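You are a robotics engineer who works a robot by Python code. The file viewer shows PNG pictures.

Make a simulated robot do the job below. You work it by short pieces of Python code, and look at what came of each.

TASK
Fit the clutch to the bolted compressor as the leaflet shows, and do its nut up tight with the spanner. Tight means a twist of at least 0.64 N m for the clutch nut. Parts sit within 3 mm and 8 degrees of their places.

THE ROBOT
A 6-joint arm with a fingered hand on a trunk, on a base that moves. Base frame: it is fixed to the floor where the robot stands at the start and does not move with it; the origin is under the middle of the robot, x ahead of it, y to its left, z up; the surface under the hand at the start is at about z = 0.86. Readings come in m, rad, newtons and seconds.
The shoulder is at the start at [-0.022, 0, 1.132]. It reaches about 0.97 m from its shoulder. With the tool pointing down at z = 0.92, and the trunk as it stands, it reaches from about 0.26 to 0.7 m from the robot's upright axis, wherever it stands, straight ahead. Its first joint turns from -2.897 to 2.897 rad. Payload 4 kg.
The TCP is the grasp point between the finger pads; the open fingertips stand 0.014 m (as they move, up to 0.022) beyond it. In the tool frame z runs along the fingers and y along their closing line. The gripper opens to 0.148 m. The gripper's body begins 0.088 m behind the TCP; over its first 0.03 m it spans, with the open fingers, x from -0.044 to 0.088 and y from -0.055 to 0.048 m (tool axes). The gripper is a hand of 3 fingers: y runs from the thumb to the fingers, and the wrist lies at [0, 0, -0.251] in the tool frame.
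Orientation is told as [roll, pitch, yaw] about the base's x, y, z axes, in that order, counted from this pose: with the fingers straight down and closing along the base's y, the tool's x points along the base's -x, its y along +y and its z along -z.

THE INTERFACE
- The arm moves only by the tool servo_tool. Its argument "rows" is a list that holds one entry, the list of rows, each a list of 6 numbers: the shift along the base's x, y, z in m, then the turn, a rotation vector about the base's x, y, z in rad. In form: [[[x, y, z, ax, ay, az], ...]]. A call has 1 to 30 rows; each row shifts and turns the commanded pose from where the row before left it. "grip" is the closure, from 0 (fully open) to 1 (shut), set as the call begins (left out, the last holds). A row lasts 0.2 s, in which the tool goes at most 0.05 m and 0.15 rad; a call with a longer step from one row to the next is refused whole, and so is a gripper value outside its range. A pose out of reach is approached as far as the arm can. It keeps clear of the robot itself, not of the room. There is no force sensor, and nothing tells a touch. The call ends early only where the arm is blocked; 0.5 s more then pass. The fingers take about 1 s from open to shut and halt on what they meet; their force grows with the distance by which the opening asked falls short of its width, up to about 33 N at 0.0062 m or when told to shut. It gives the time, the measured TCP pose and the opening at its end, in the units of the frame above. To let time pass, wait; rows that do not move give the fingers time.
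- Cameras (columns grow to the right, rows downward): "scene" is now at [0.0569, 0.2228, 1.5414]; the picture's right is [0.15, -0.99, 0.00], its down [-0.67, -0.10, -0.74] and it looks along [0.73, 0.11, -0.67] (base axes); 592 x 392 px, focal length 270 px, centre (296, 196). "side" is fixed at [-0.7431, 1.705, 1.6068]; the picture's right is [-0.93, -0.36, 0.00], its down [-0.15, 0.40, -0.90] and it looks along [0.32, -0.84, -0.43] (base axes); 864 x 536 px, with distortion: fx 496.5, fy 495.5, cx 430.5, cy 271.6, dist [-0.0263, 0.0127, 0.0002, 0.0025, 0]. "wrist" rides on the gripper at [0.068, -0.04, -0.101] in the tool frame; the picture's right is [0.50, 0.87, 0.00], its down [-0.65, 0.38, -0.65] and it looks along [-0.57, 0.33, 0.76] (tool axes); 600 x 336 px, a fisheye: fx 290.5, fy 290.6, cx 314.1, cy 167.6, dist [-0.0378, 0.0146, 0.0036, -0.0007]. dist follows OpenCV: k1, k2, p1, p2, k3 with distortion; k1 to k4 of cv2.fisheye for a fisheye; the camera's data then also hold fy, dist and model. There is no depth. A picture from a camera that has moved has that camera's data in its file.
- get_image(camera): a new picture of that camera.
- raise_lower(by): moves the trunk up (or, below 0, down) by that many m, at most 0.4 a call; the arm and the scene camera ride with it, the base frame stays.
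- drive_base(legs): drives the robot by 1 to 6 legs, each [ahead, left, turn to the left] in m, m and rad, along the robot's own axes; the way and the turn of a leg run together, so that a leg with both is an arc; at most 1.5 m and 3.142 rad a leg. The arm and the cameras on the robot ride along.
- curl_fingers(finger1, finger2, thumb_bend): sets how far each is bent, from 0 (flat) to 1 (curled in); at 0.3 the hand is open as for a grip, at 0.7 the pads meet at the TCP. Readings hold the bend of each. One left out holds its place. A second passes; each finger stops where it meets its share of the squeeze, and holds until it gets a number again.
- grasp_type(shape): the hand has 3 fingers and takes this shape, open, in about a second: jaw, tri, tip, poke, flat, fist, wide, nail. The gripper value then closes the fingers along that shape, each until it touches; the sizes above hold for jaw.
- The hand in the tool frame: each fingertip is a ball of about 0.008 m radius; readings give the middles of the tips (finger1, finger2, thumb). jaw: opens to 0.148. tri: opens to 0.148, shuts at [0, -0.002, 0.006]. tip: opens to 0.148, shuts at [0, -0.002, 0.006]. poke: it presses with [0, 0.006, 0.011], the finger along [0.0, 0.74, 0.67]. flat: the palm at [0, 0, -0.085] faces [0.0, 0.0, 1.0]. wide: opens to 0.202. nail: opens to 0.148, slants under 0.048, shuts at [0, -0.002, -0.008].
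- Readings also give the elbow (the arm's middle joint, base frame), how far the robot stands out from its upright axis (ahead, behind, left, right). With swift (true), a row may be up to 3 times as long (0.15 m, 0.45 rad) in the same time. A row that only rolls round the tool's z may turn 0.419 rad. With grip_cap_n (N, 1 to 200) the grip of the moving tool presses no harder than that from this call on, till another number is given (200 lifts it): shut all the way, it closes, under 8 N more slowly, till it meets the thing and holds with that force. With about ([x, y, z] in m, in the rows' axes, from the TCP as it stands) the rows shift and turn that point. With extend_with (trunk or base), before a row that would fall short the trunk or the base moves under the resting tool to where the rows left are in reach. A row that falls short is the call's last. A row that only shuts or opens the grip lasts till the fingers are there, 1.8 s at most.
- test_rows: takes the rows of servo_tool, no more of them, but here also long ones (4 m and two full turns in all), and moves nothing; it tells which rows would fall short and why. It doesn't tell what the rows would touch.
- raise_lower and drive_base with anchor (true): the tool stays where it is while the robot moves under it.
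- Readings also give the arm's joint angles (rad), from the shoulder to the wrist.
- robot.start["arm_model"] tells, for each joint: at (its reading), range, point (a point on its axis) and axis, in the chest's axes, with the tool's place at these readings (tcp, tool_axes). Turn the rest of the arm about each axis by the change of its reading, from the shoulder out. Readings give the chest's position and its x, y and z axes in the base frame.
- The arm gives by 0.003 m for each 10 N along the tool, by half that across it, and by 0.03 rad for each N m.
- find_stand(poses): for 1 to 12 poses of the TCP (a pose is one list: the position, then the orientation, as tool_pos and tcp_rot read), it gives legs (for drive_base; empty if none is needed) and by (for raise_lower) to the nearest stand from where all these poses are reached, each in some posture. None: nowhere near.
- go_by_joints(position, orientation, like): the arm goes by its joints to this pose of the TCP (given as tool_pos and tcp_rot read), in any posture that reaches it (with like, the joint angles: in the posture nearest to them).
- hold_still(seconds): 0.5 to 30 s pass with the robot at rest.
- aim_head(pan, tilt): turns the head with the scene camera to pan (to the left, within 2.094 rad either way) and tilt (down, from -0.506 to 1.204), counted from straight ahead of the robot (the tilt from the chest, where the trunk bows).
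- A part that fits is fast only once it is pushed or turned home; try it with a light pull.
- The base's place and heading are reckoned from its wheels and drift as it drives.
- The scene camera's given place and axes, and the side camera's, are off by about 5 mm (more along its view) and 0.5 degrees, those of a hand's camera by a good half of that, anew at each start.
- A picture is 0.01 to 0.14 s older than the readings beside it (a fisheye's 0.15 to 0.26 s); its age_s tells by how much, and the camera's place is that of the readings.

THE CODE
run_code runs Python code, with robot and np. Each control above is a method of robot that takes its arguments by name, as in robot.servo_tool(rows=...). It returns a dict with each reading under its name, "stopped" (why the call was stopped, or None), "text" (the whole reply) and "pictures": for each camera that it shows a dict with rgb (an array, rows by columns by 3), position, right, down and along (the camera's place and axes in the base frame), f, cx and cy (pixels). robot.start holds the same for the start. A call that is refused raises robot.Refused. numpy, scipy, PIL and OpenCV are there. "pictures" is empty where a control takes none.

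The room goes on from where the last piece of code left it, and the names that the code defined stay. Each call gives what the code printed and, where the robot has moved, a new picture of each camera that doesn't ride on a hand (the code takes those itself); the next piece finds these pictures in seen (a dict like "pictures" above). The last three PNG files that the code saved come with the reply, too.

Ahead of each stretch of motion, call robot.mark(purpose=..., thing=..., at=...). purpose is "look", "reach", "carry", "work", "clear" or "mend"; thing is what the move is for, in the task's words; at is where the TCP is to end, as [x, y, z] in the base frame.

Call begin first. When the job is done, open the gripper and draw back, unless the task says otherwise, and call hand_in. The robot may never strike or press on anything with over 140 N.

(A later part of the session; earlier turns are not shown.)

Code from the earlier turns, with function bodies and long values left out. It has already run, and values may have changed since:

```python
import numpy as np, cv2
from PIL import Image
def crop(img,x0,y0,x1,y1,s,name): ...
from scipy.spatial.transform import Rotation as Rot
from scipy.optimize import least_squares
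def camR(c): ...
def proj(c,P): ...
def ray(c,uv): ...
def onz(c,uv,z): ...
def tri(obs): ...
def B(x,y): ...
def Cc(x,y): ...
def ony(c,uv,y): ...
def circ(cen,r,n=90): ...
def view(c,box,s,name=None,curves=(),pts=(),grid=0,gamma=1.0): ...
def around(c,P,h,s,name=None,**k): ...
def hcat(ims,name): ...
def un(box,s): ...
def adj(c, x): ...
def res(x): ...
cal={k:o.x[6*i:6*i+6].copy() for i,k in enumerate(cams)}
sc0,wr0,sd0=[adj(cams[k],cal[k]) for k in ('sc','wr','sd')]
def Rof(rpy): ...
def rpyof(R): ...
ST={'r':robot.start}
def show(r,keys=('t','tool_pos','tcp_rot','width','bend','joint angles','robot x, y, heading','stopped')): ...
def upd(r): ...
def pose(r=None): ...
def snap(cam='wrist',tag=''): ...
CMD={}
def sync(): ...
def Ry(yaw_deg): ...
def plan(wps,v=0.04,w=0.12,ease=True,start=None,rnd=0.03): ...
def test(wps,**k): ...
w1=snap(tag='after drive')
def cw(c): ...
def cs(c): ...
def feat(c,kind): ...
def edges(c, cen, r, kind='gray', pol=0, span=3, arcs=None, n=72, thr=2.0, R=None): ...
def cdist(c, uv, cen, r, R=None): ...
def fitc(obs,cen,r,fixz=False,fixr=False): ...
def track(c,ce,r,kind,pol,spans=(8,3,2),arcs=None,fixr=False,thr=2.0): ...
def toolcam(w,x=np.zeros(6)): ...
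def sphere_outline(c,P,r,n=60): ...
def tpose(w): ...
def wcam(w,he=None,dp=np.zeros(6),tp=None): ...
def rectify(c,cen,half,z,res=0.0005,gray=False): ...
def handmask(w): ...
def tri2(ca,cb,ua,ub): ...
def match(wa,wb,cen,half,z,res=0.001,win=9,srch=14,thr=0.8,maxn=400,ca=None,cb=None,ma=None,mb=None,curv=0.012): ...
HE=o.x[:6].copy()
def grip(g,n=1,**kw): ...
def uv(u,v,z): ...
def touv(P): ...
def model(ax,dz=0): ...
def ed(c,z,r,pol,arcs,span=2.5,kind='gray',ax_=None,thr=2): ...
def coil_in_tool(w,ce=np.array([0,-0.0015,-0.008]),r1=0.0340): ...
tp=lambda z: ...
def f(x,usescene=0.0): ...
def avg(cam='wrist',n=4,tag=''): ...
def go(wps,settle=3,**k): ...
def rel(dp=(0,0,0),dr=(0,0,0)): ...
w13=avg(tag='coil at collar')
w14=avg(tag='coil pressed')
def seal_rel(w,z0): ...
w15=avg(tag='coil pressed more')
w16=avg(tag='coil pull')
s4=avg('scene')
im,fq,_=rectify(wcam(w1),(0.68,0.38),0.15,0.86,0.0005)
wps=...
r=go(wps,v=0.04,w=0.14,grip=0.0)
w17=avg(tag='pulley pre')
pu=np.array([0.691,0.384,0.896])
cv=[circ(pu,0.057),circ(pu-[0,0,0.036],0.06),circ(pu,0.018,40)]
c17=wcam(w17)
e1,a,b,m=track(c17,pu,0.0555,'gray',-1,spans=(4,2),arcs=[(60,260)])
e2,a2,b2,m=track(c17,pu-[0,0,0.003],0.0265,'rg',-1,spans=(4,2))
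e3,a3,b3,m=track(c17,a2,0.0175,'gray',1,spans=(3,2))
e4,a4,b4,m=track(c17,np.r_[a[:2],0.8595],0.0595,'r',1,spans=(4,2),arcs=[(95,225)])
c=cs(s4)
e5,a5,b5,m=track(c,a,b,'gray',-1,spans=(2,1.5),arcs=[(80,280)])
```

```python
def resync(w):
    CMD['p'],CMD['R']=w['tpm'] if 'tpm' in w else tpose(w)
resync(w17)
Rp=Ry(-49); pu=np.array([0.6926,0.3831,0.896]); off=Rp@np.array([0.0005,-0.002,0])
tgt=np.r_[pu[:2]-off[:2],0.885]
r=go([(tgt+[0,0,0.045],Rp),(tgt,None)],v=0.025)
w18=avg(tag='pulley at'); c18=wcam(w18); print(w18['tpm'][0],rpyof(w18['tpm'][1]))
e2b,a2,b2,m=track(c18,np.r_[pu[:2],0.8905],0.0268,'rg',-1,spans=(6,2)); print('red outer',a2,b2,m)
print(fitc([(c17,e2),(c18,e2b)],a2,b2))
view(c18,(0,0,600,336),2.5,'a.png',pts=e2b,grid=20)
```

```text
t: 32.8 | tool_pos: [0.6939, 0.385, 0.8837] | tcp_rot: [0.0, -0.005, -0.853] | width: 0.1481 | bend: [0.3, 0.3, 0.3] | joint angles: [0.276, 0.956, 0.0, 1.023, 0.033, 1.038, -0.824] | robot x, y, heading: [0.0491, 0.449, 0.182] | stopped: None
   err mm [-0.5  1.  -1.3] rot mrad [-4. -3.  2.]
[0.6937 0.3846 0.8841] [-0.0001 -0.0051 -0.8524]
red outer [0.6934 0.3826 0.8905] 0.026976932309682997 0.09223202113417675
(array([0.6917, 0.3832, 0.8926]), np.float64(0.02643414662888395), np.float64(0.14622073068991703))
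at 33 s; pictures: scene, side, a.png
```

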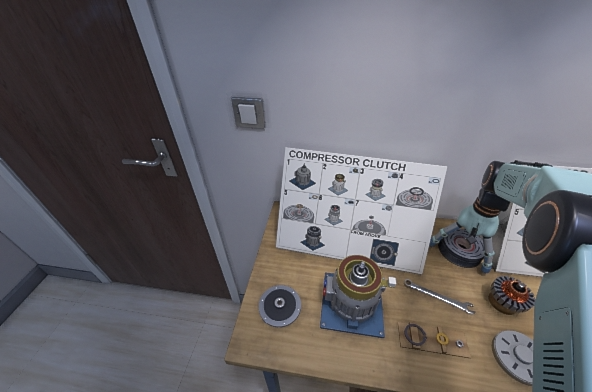

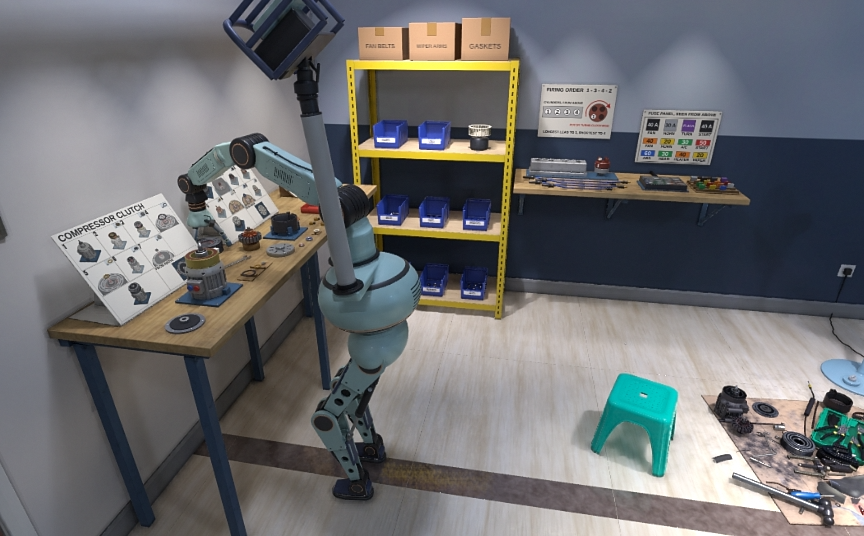

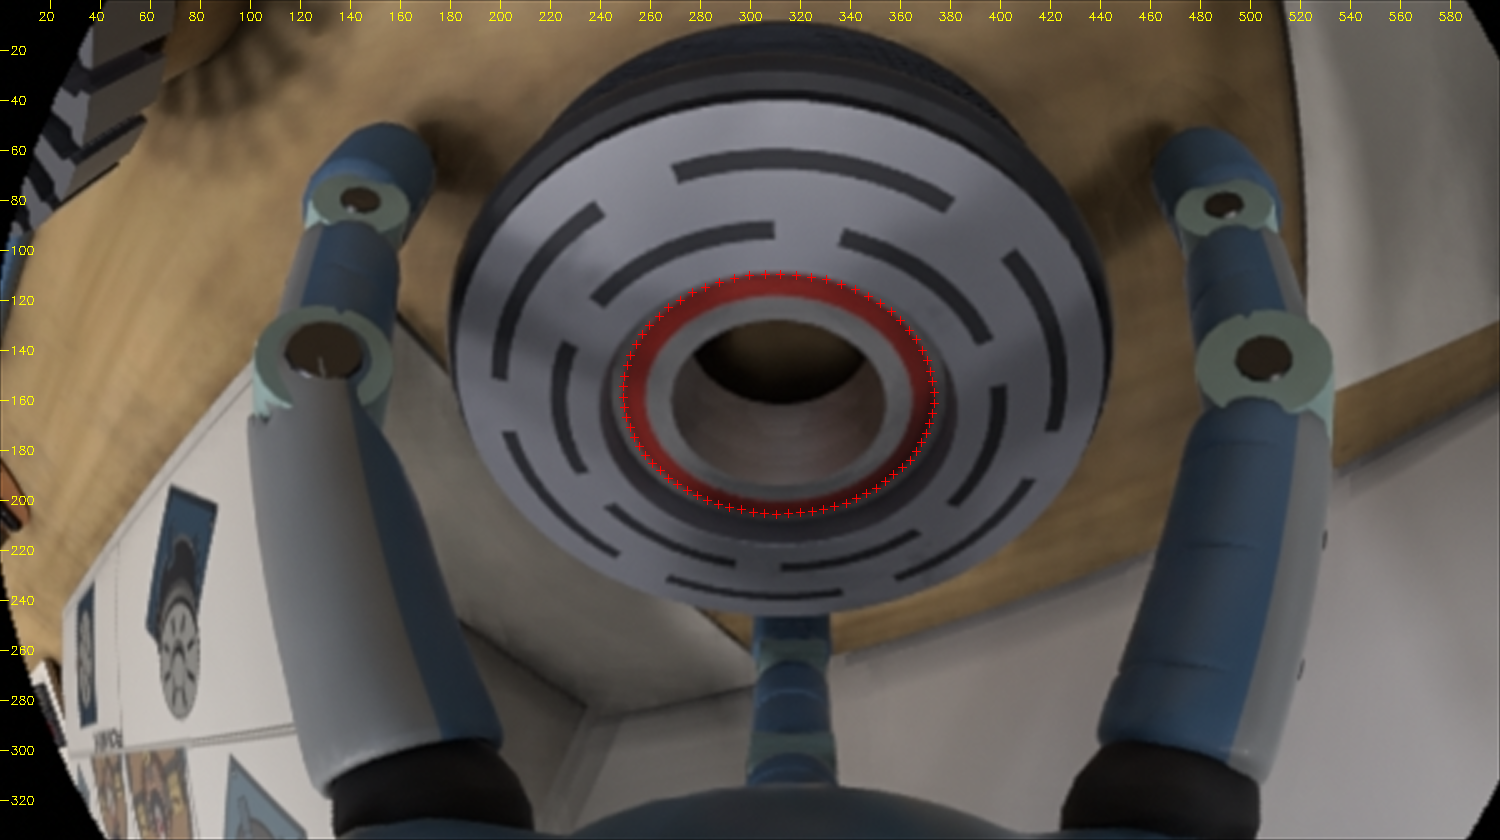

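```python
def pulley_in_tool(w,ce=np.array([0.0005,-0.002,-0.008])):
    tc=toolcam(w,HE)
    e1,a,b,m=track(tc,ce,0.0265,'rg',-1,spans=(6,2)); 
    e2,a2,b2,m2=track(tc,a+[0,0,-0.005],0.0555,'gray',-1,spans=(4,2),arcs=[(260,400)])
    e3,a3,b3,m3=track(tc,a,0.0218,'rg',1,spans=(3,2))
    def f(x):
        R=Rot.from_rotvec([x[3],x[4],0]).as_matrix()
        return np.r_[cdist(tc,e1,x[:3],0.0265,R),cdist(tc,e3,x[:3],x[7],R),cdist(tc,e2,x[:3]+R[:,2]*x[6],x[5],R)]
    o=least_squares(f,np.r_[a,0,0,b2,-0.005,b3],loss='soft_l1',f_scale=0.3,x_scale=1e-3); return o.x,np.median(np.abs(o.fun))
print(pulley_in_tool(w18))
r=grip(1.0,n=3)
w19=avg(tag='pulley gripped'); x,m=pulley_in_tool(w19); print(x,m)
if r['width']>0.105:
    robot.mark(purpose='carry',thing='pulley',at=[0.424,0.655,1.005])
    ax=np.array([0.4238,0.6552]); off=Rp@np.r_[x[:2],0]; resync(w19)
    r=go([(CMD['p']+[-0.003,0.002,0.055],Rp),(uv(0.64,0.30,1.05),None),(uv(0.56,0.47,1.085),None),(np.r_[ax-off[:2],1.08],None)],v=0.035)
    w20=avg(tag='pulley over'); x,m=pulley_in_tool(w20); print(x,m,r['fingertips'])
    c=wcam(w20); cv=[circ([*ax,1.0015],0.0455),circ([*ax,1.011],0.015,60),circ([*ax,0.972],0.0496)]
    view(c,(0,0,600,336),2.5,'a.png',curves=cv,grid=20)
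```

```text
(array([-0.    , -0.0023, -0.0083,  0.0007,  0.0086,  0.0548, -0.0053,  0.0227]), np.float64(0.07110176485361104))
t: 35.1 | tool_pos: [0.6922, 0.3848, 0.8833] | tcp_rot: [0.0, -0.006, -0.854] | width: 0.1107 | bend: [0.41, 0.4, 0.41] | joint angles: [0.276, 0.956, 0.0, 1.025, 0.035, 1.037, -0.824] | robot x, y, heading: [0.0491, 0.4489, 0.182] | stopped: None
   tips [[0.0531, 0.0311, 0.0059], [-0.056, 0.0326, 0.006], [-0.0002, -0.0643, 0.0063]]
[-0.0002 -0.002  -0.0085  0.0012  0.0099  0.0548 -0.0052  0.0227] 0.07536045667721217
t: 39.1 | tool_pos: [0.4242, 0.6575, 1.0801] | tcp_rot: [0.0, 0.005, -0.852] | width: 0.1075 | bend: [0.43, 0.4, 0.4] | joint angles: [-0.326, 0.148, 0.0, 1.866, -0.04, 1.009, -0.188] | robot x, y, heading: [0.0491, 0.449, 0.182] | stopped: None
   err mm [-1.   0.8  0.1] rot mrad [4. 3. 3.]
[-0.0026 -0.0025  0.0011  0.0321 -0.0054  0.0603 -0.0013  0.0227] 0.11415722101963252 [[0.051, 0.0294, 0.0066], [-0.0538, 0.0356, 0.0065], [-0.0002, -0.0662, 0.0058]]
at 39 s; pictures: scene, side, a.png
```

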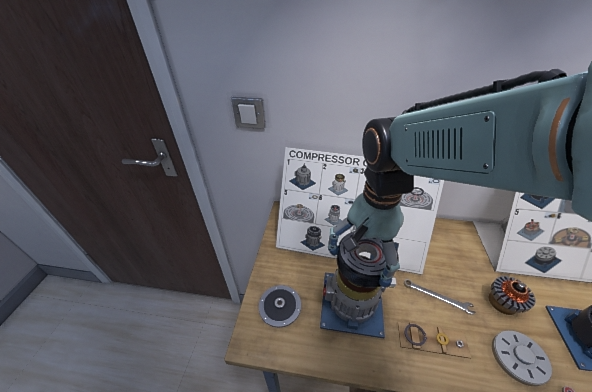

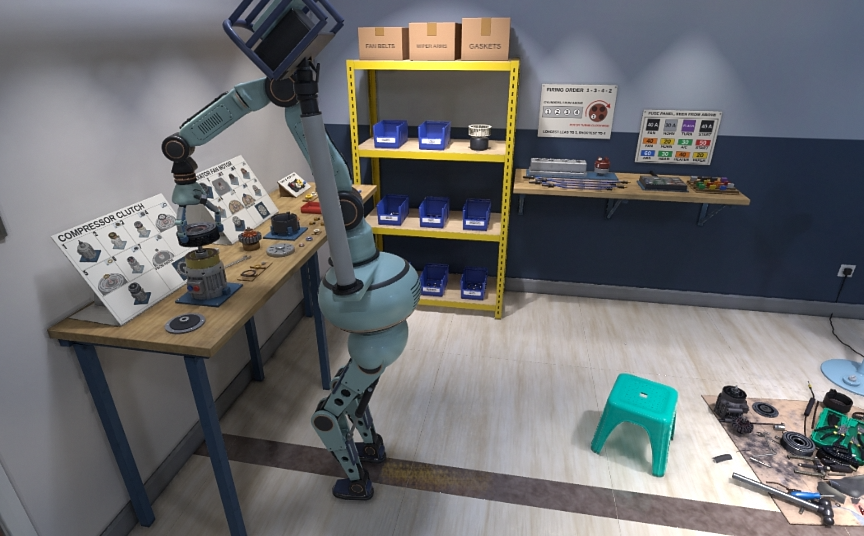

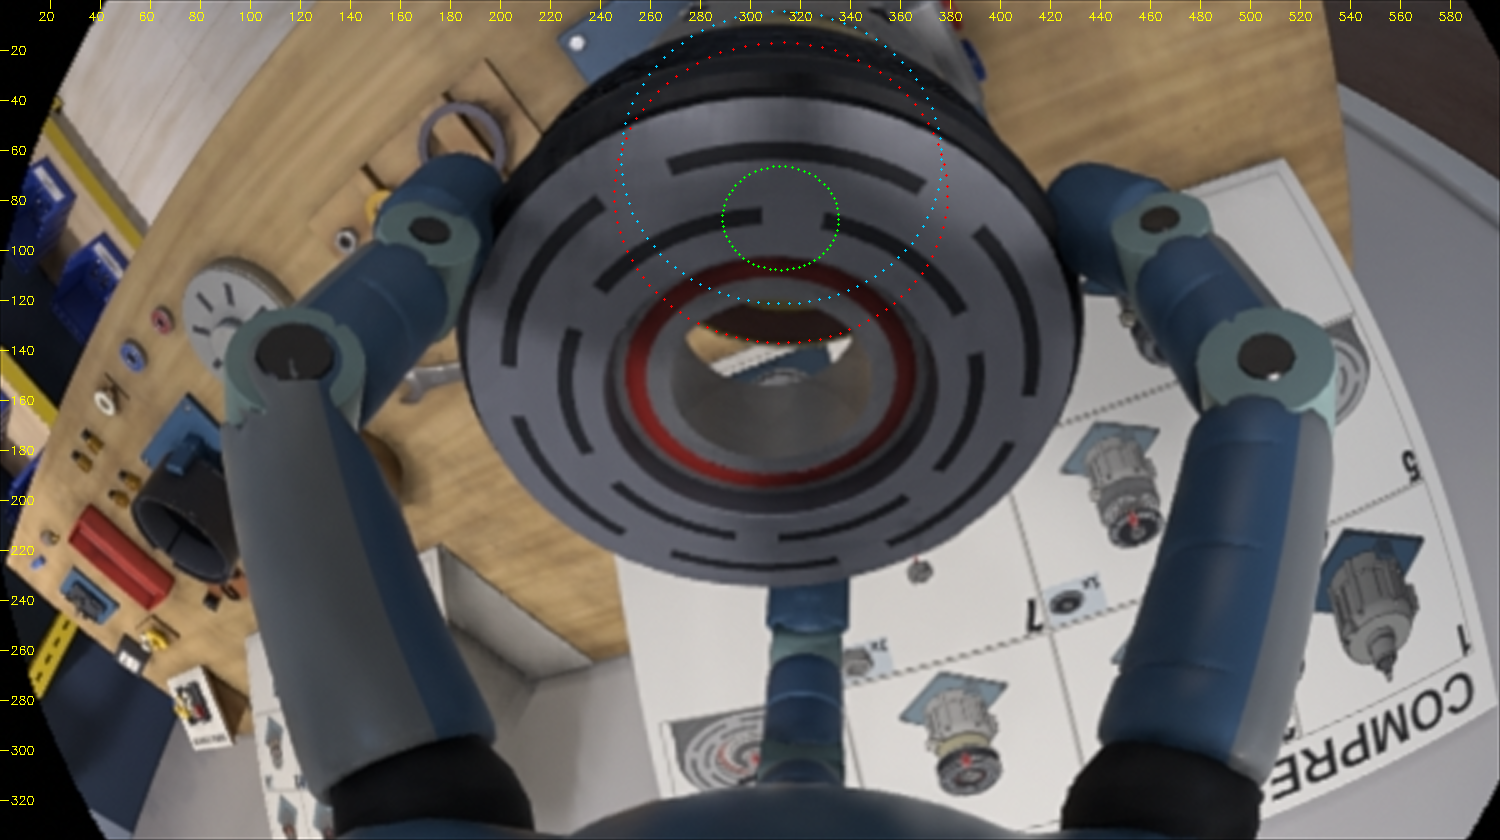

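```python
def pulley_in_tool(w,ce,rot=(0,0),show_=None):
    tc=toolcam(w,HE); x=np.r_[ce,rot]
    for sp in (5,2.5,2):
        R=Rot.from_rotvec([x[3],x[4],0]).as_matrix()
        e1=edges(tc,x[:3],0.0265,'rg',-1,sp,R=R); e3=edges(tc,x[:3],0.0227,'rg',1,sp,R=R)
        e2=edges(tc,x[:3]-R[:,2]*0.0052,0.0548,'gray',-1,sp,arcs=[(280,390)],R=R)
        e4=edges(tc,x[:3]-R[:,2]*0.0052,0.0548,'gray',1,sp,arcs=[(100,140),(165,215)],R=R,thr=6)
        def f(x):
            R=Rot.from_rotvec([x[3],x[4],0]).as_matrix()
            r=[cdist(tc,e1,x[:3],0.0265,R),cdist(tc,e3,x[:3],0.0227,R),cdist(tc,e2,x[:3]-R[:,2]*0.0052,0.0548,R)]
            if len(e4): r.append(0.5*cdist(tc,e4,x[:3]-R[:,2]*0.0052,0.0548,R))
            return np.concatenate(r)
        o=least_squares(f,x,loss='soft_l1',f_scale=0.3,x_scale=1e-3); x=o.x
    if show_: view(tc,(170,0,460,250),4,show_,pts=np.vstack([e for e in (e1,e2,e3,e4) if len(e)]),gamma=0.6)
    return x,np.median(np.abs(o.fun))
print(pulley_in_tool(w19,[0,-0.002,-0.0085]))
x,m=pulley_in_tool(w20,[-0.0026,-0.0025,0.001],show_='a.png'); print(x,m)
w21=avg(tag='pulley over 2'); print(pulley_in_tool(w21,x[:3],x[3:]),ST['r']['t'],w21['tips'])
s=avg('side'); view(adj(s,cal['sd']),(165,195,245,290),10,'b.png',gamma=0.7)
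view(wcam(w20),(250,150,600,336),4,'c.png'); Image.open('c.png').rotate(180).save('c.png')
```

```text
(array([-0.0003, -0.0019, -0.0084,  0.0008,  0.0093]), np.float64(0.09768418630643023))
[-0.0025 -0.0025  0.001   0.0368 -0.005 ] 0.0974710898880694
(array([-0.0025, -0.0025,  0.001 ,  0.0364, -0.0049]), np.float64(0.09984188773804278)) 39.1 [[0.051, 0.0294, 0.0066], [-0.0538, 0.0356, 0.0065], [-0.0002, -0.0662, 0.0058]]
at 39 s; pictures: a.png, b.png, c.png
```

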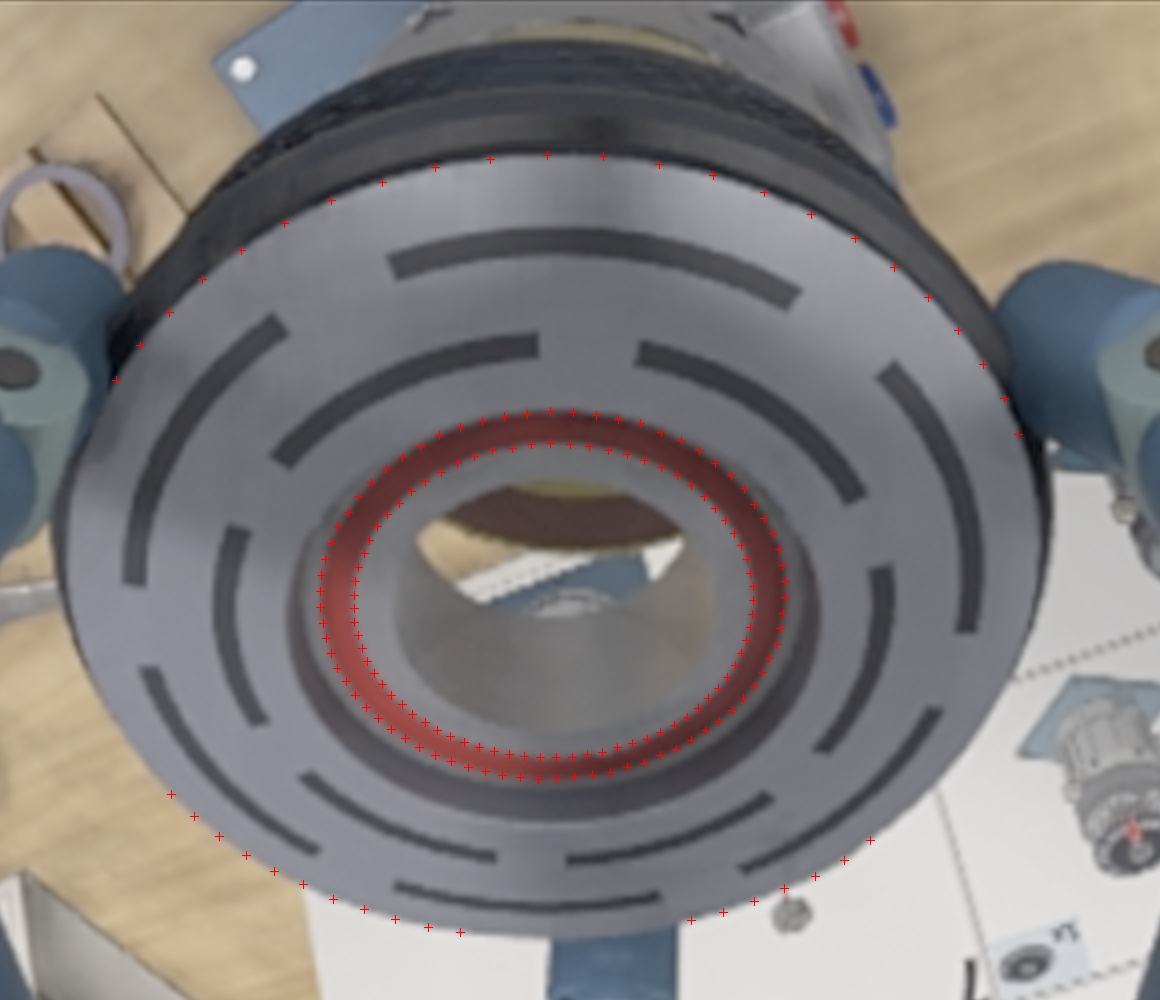

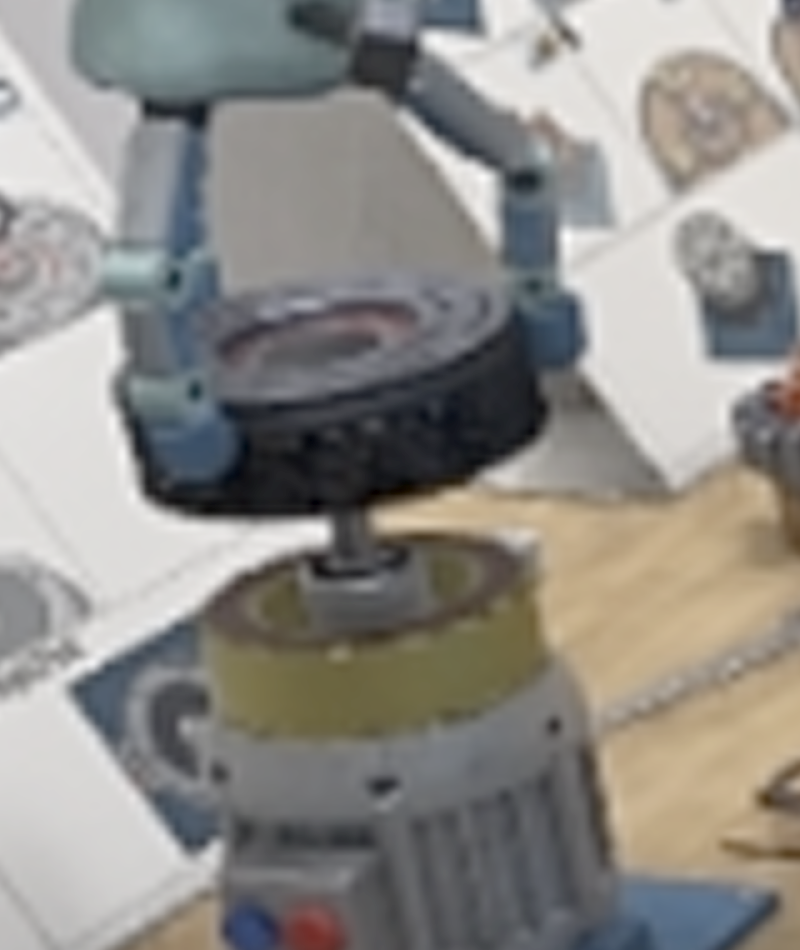

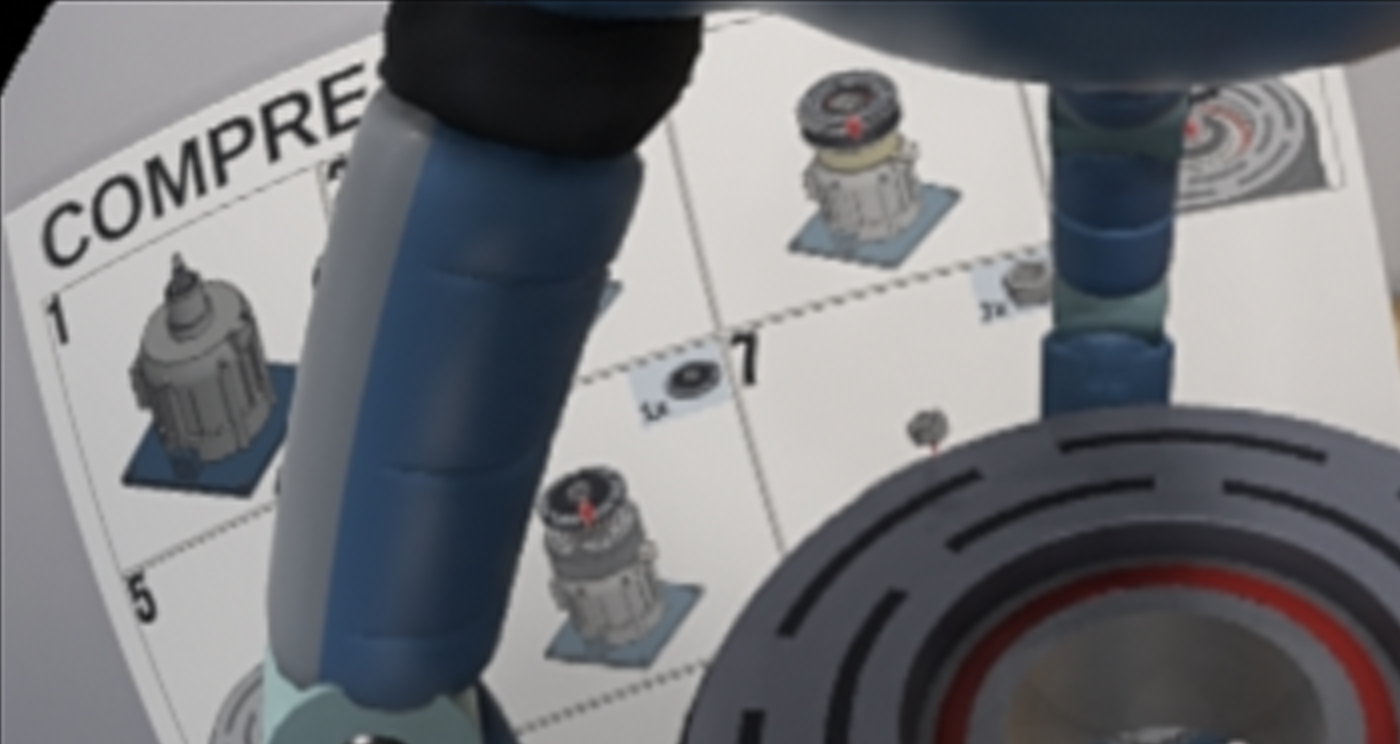

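```python
for w in (w19,w21):
    x,m=pulley_in_tool(w,[0,-0.002,-0.0085] if w is w19 else [-0.0025,-0.0025,0.001]); pt,Rt=tpose(w)
    print(pt+Rt@x[:3], Rt@Rot.from_rotvec([x[3],x[4],0]).as_matrix()[:,2])
# shaft model in the frame of the seal
def axis_in(w,z0):
    s=seal_rel(w,z0); pt,Rt=tpose(w); return pt+Rt@s
for w,z0 in ((w13,-0.003),(w14,-0.018),(w15,-0.018),(w16,-0.018)): print(axis_in(w,z0))
w=w14; c=wcam(w); A0=axis_in(w,-0.018)
def hexa(cen,af,ang,n=12):
    a=np.radians(ang+30+60*np.arange(7)); V=np.c_[np.cos(a),np.sin(a),0*a]*af/np.sqrt(3)+cen
    return np.vstack([V[i]+(V[i+1]-V[i])*t for i in range(6) for t in np.linspace(0,1,n,endpoint=False)])
ims=[]
for w,z0 in ((w14,-0.018),(w13,-0.003)):
    c=wcam(w); A0=axis_in(w,z0); Z=lambda z:A0+[0,0,z]
    cv=[circ(Z(0),0.015),circ(Z(0.0),0.01,60),hexa(Z(0.001),0.012,280.7),hexa(Z(0.0135),0.012,280.7),circ(Z(0.026),0.003,30),circ(Z(0),0.0177)]
    ims.append(around(c,Z(0.011),58,7,curves=cv,gamma=0.6,grid=10))
hcat(ims,'a.png')
```

```text
[0.6913 0.3828 0.8922] [-0.002   0.0012 -1.    ]
[0.4245 0.6534 1.0794] [-0.0272 -0.0229 -0.9994]
[0.4241 0.6539 1.0115]
[0.4241 0.6536 1.0112]
[0.4241 0.6536 1.0113]
[0.424  0.6535 1.0115]
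at 39 s; pictures: a.png
```

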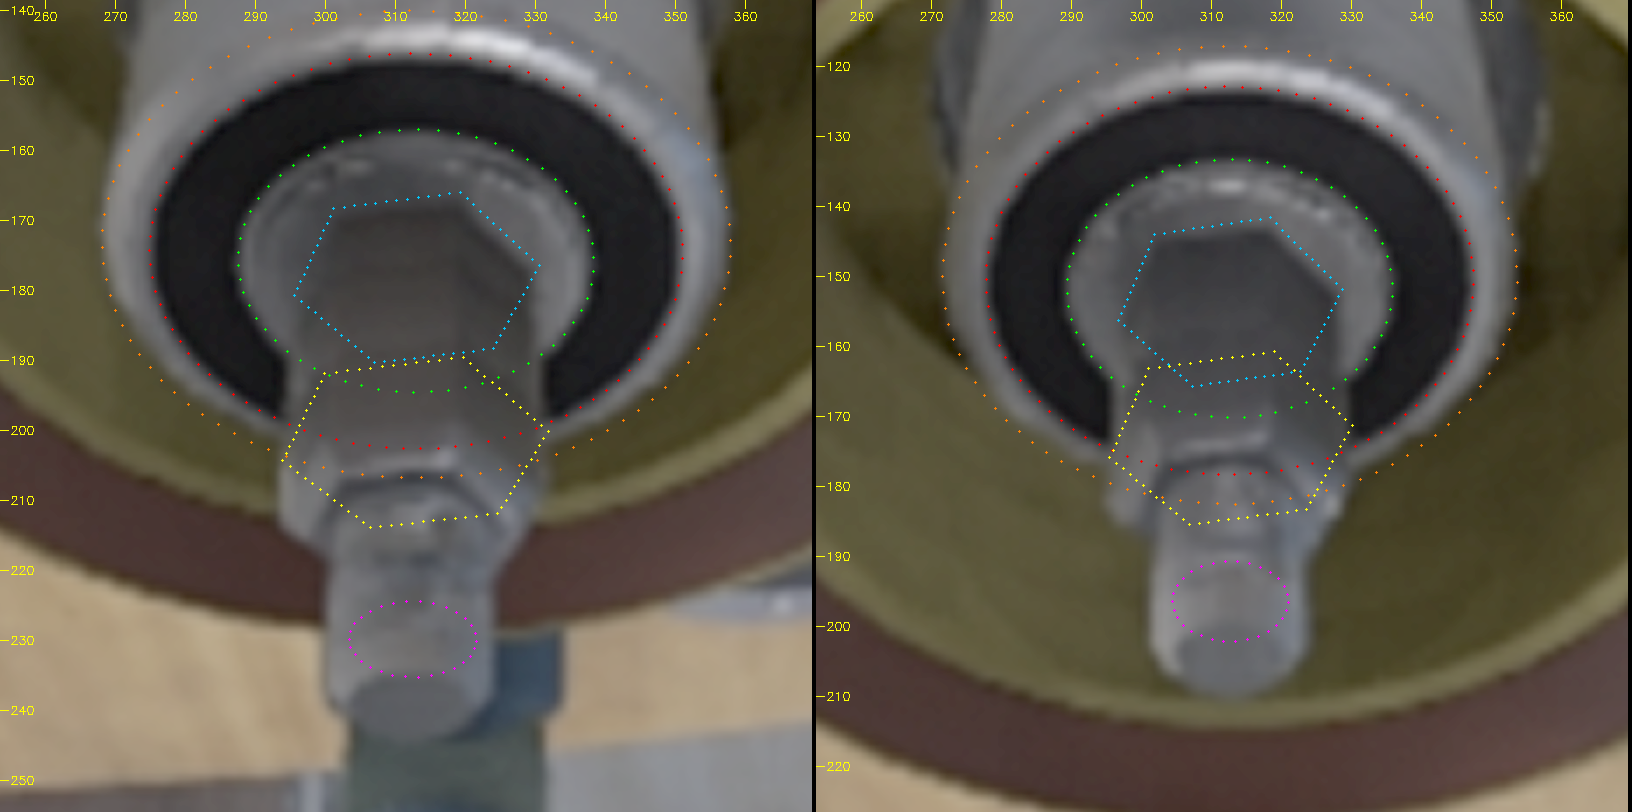

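```python
ax=np.array([0.4240,0.6548])
x,m=pulley_in_tool(w21,[-0.0025,-0.0025,0.001]); resync(w21); pt,Rt=tpose(w21)
Rn=Rot.from_rotvec([0.0235,-0.026,0]).as_matrix()@Rt
tg=lambda z:np.r_[ax,z]-Rn@x[:3]
r=go([(tg(1.070),Rn),(tg(1.049),None)],v=0.012)
def report_p(w,x0):
    x,m=pulley_in_tool(w,x0[:3],x0[3:]); pt,Rt=tpose(w); cen=pt+Rt@x[:3]; n=Rt@Rot.from_rotvec([x[3],x[4],0]).as_matrix()[:,2]
    print('in tool',x,m,'world',cen,'normal',n,'tcp',pt); return x,cen,n
w22=avg(tag='pulley above nose'); x,cen,n=report_p(w22,x); c=wcam(w22); Z=lambda z:np.r_[ax,z]
cv=[circ(Z(1.0415),0.003,30),hexa(Z(1.031),0.012,280.7),circ(cen,0.018),circ(cen+n*0.025,0.018),circ(Z(1.0113),0.015)]
around(c,cen,60,8,'a.png',curves=cv,gamma=0.6,grid=10)
```

```text
t: 40.6 | tool_pos: [0.4256, 0.6569, 1.0496] | tcp_rot: [0.032, 0.002, -0.851] | width: 0.1075 | bend: [0.43, 0.39, 0.4] | joint angles: [-0.321, 0.171, 0.0, 1.932, -0.038, 0.888, -0.192] | robot x, y, heading: [0.0491, 0.4489, 0.182] | stopped: None
   err mm [ 1.4 -1.4 -0.5] rot mrad [-6.  0.  0.]
in tool [-0.0026 -0.0027  0.0011  0.0353 -0.0044] 0.09810545917555138 world [0.426  0.6534 1.0488] normal [-0.0006 -0.0038 -1.    ] tcp [0.4263 0.6571 1.0499]
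at 41 s; pictures: scene, side, a.png
```

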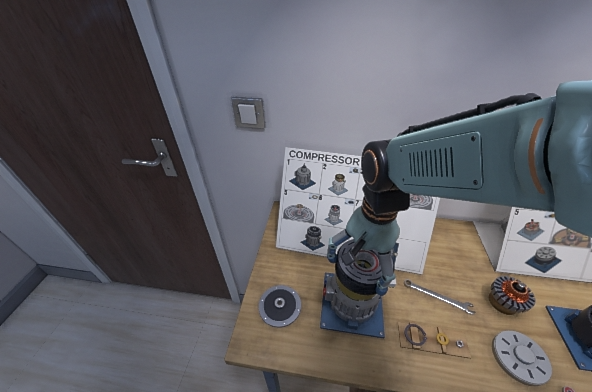

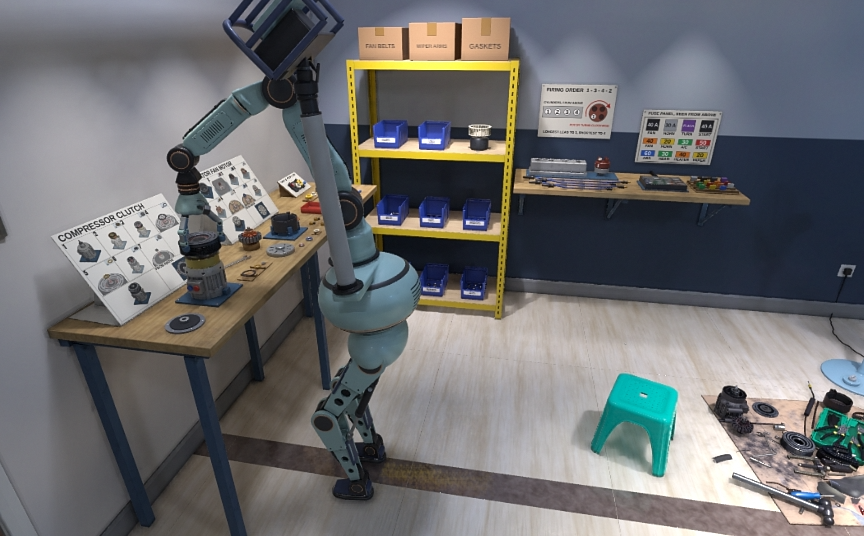

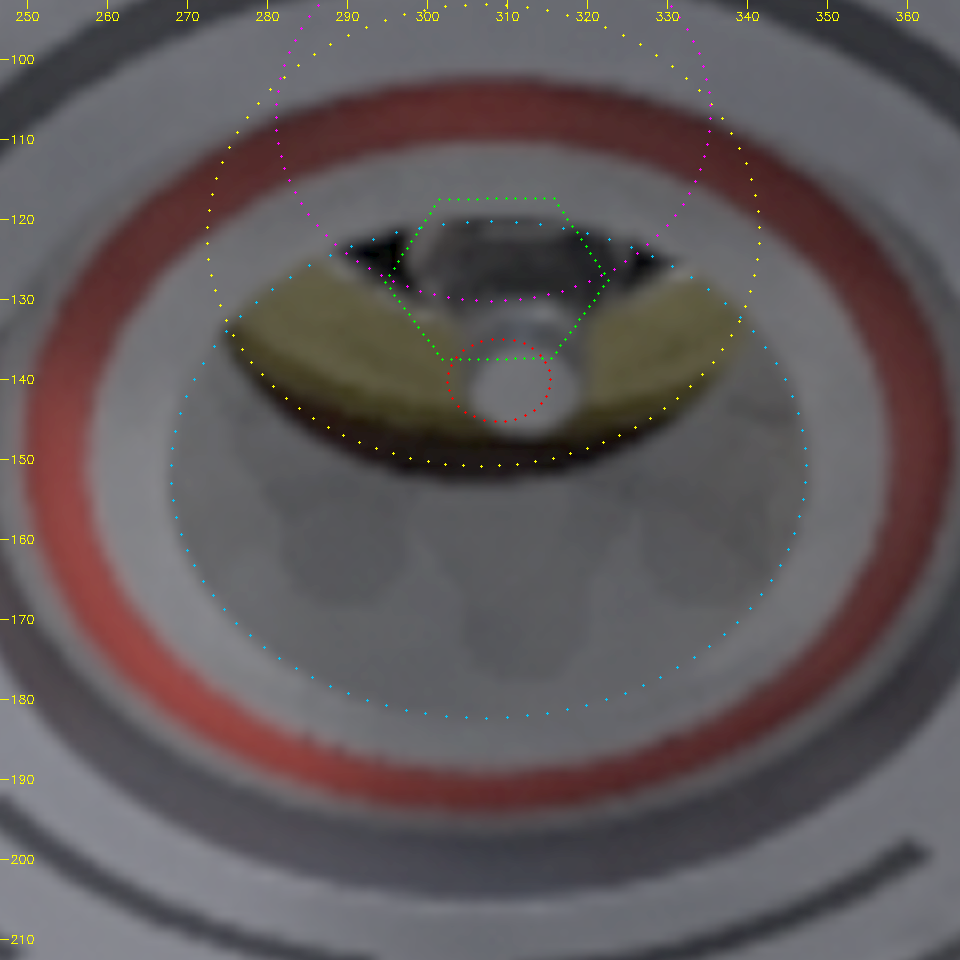

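```python
st=onz(c,(312.2,141.4),1.0415); print('shaft top',st)
e,a,b,m=track(c,np.r_[st[:2],1.0113],0.015,'gray',1,spans=(2.5,2),arcs=[(270,300),(20,50)],fixr=True); print('seal',a,len(e))
e,a,b,m=track(c,np.r_[st[:2],1.0015],0.034,'gray',-1,spans=(3,2),arcs=[(315,365)],fixr=True); print('coil inner',a,len(e))
d=st[:2]-(cen+n*0.02)[:2]; print('correction',d)
r=go([rel((d[0],d[1],-0.006)),rel((d[0],d[1],-0.012))],v=0.006)
w23=avg(tag='pulley at nose'); x,cen,n=report_p(w23,x); c=wcam(w23); Z=lambda z:np.r_[cen[:2],z]
cv=[circ(Z(1.0415),0.003,30),hexa(Z(1.031),0.012,280.7),circ(cen,0.018),circ(cen+n*0.023,0.018),circ(Z(1.0113),0.015)]
around(c,cen,60,8,'a.png',curves=cv,gamma=0.6,grid=10)
```

```text
shaft top [0.4252 0.656  1.0415]
seal [0.4265 0.6556 1.0113] 9
coil inner [0.4232 0.6572 1.0015] 10
correction [-0.0007  0.0027]
t: 42.4 | tool_pos: [0.4242, 0.6605, 1.038] | tcp_rot: [0.032, 0.002, -0.851] | width: 0.1071 | bend: [0.43, 0.39, 0.4] | joint angles: [-0.326, 0.19, 0.0, 1.946, -0.042, 0.855, -0.183] | robot x, y, heading: [0.0491, 0.449, 0.182] | stopped: None
   err mm [ 0.7 -0.5 -0.1] rot mrad [-6.  0.  0.]
in tool [-0.0031 -0.003   0.001   0.036  -0.0032] 0.09891907866618824 world [0.4246 0.6561 1.0375] normal [-0.0015 -0.0028 -1.    ] tcp [0.4248 0.6604 1.0386]
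at 42 s; pictures: scene, side, a.png
```

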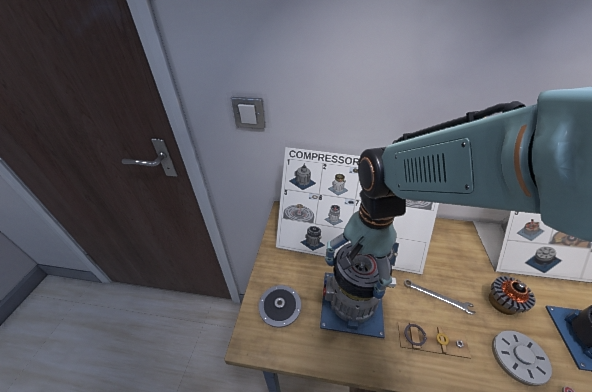

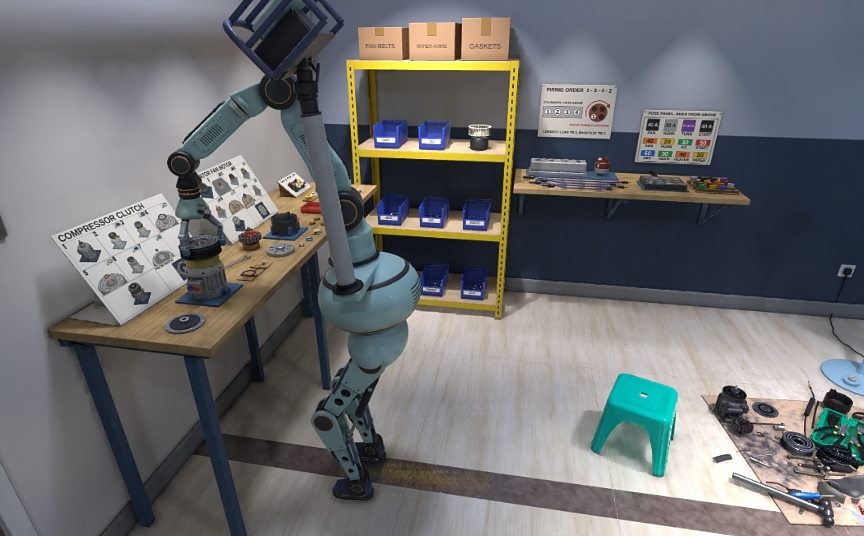

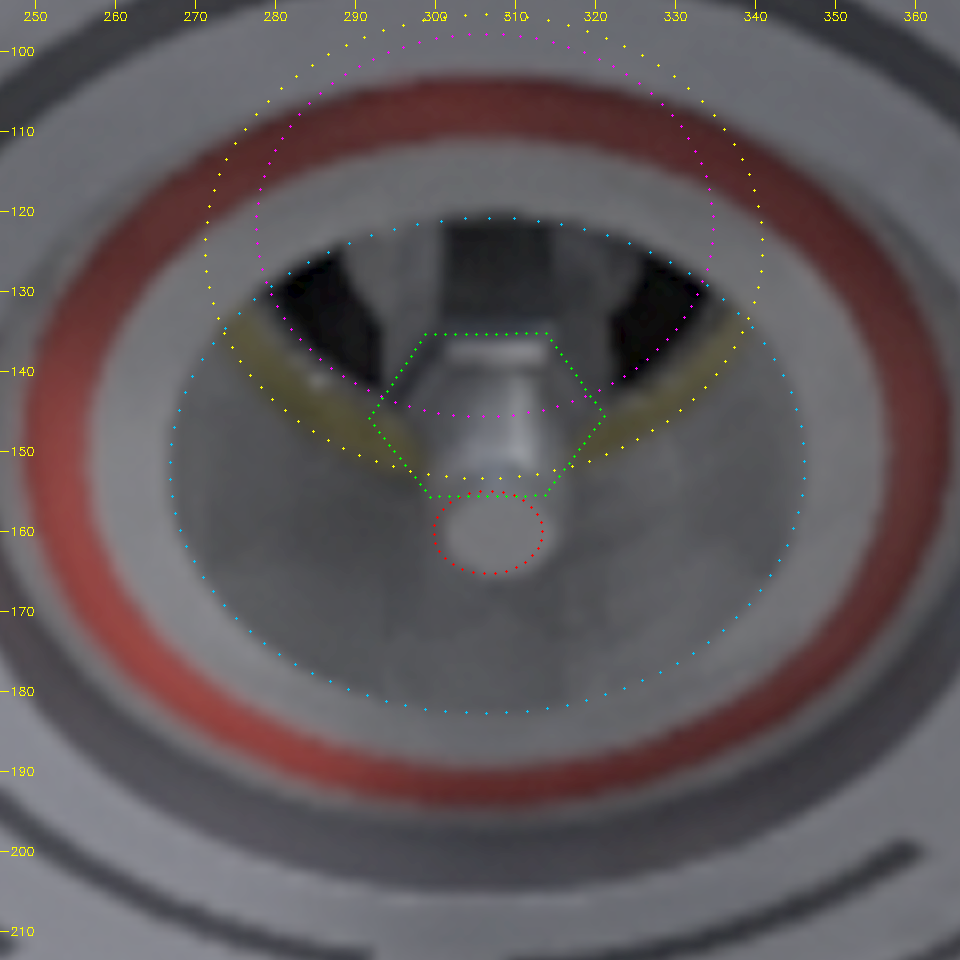

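```python
robot.mark(purpose='work',thing='pulley',at=[0.425,0.66,1.006])
r=go([rel((0.0002,0.0004,-0.002)),rel((0.0002,0.0004,-0.014))],v=0.004,ease=False)
w24=avg(tag='pulley half'); x,cen,n=report_p(w24,x); c=wcam(w24); Z=lambda z:np.r_[cen[:2],z]
cv=[circ(Z(1.0415),0.003,30),hexa(Z(1.031),0.012,280.7),circ(cen,0.018),circ(Z(1.0113),0.015)]
around(c,cen,60,8,'a.png',curves=cv,gamma=0.6,grid=10)
```

```text
t: 43.9 | tool_pos: [0.4237, 0.6609, 1.0229] | tcp_rot: [0.032, 0.002, -0.851] | width: 0.1071 | bend: [0.43, 0.39, 0.4] | joint angles: [-0.326, 0.211, 0.0, 1.963, -0.042, 0.817, -0.183] | robot x, y, heading: [0.0491, 0.449, 0.182] | stopped: None
   err mm [ 0.  -0.5 -1.2] rot mrad [-6.  0.  0.]
in tool [-0.003  -0.0029  0.0011  0.0356 -0.004 ] 0.09964326270388803 world [0.4238 0.6562 1.0225] normal [-0.0018 -0.0035 -1.    ] tcp [0.4241 0.6603 1.0237]
at 44 s; pictures: scene, side, a.png
```

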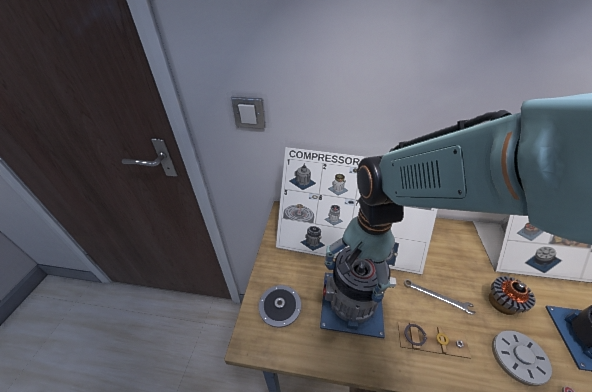

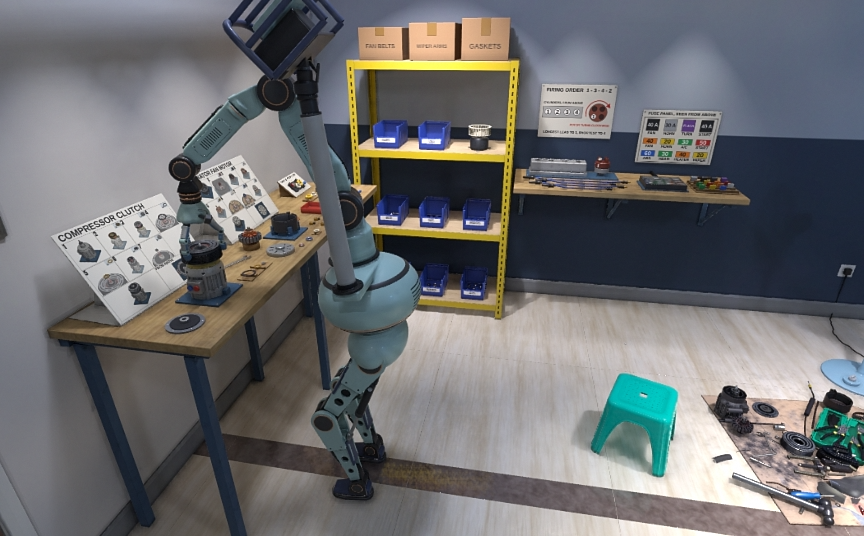

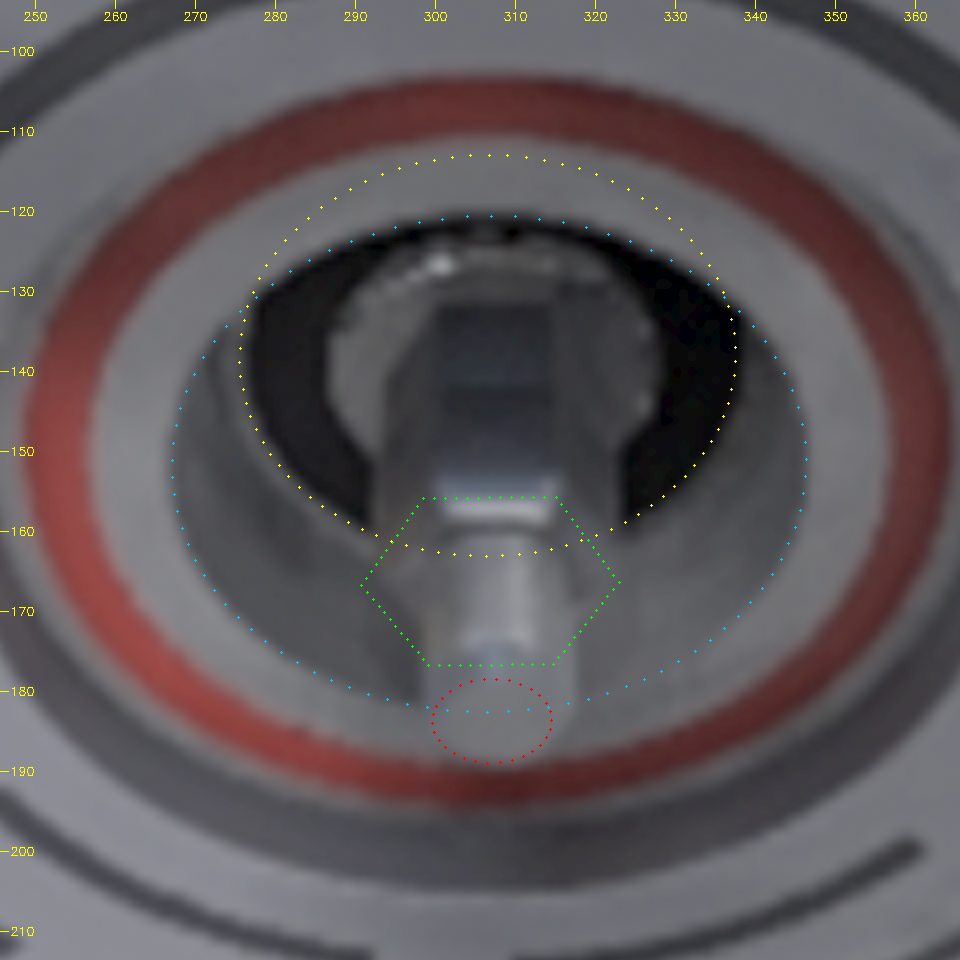

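```python
r=go([rel((0.0003,0.0,-0.0225))],v=0.004,ease=False)
w25=avg(tag='pulley down'); x,cen,n=report_p(w25,x); c=wcam(w25); Z=lambda z:np.r_[cen[:2],z]
print('seal',axis_in(w25,-0.007),CMD['p'])
cv=[circ(Z(1.0415),0.003,30),hexa(Z(1.031),0.012,280.7),circ(cen,0.018),circ(Z(1.0113),0.015)]
around(c,cen,75,7,'a.png',curves=cv,gamma=0.6,grid=10)
s=avg('side'); view(adj(s,cal['sd']),(165,205,245,300),10,'b.png',gamma=0.7)
```

```text
t: 45.8 | tool_pos: [0.4246, 0.66, 1.0093] | tcp_rot: [0.035, 0.002, -0.852] | width: 0.1069 | bend: [0.43, 0.39, 0.4] | joint angles: [-0.323, 0.237, 0.0, 1.974, -0.042, 0.777, -0.183] | robot x, y, heading: [0.0491, 0.4489, 0.182] | stopped: None
   err mm [ 0.6 -1.4  7.7] rot mrad [-4. -2. -1.]
in tool [-0.0027 -0.0031  0.0004  0.0353 -0.0002] 0.10168660586240802 world [0.4245 0.6564 1.0082] normal [-0.0024  0.0019 -1.    ] tcp [0.425  0.6605 1.0087]
seal [0.4183 0.6597 1.0199] [0.424  0.6614 1.0016]
at 46 s; pictures: scene, side, a.png, b.png
```

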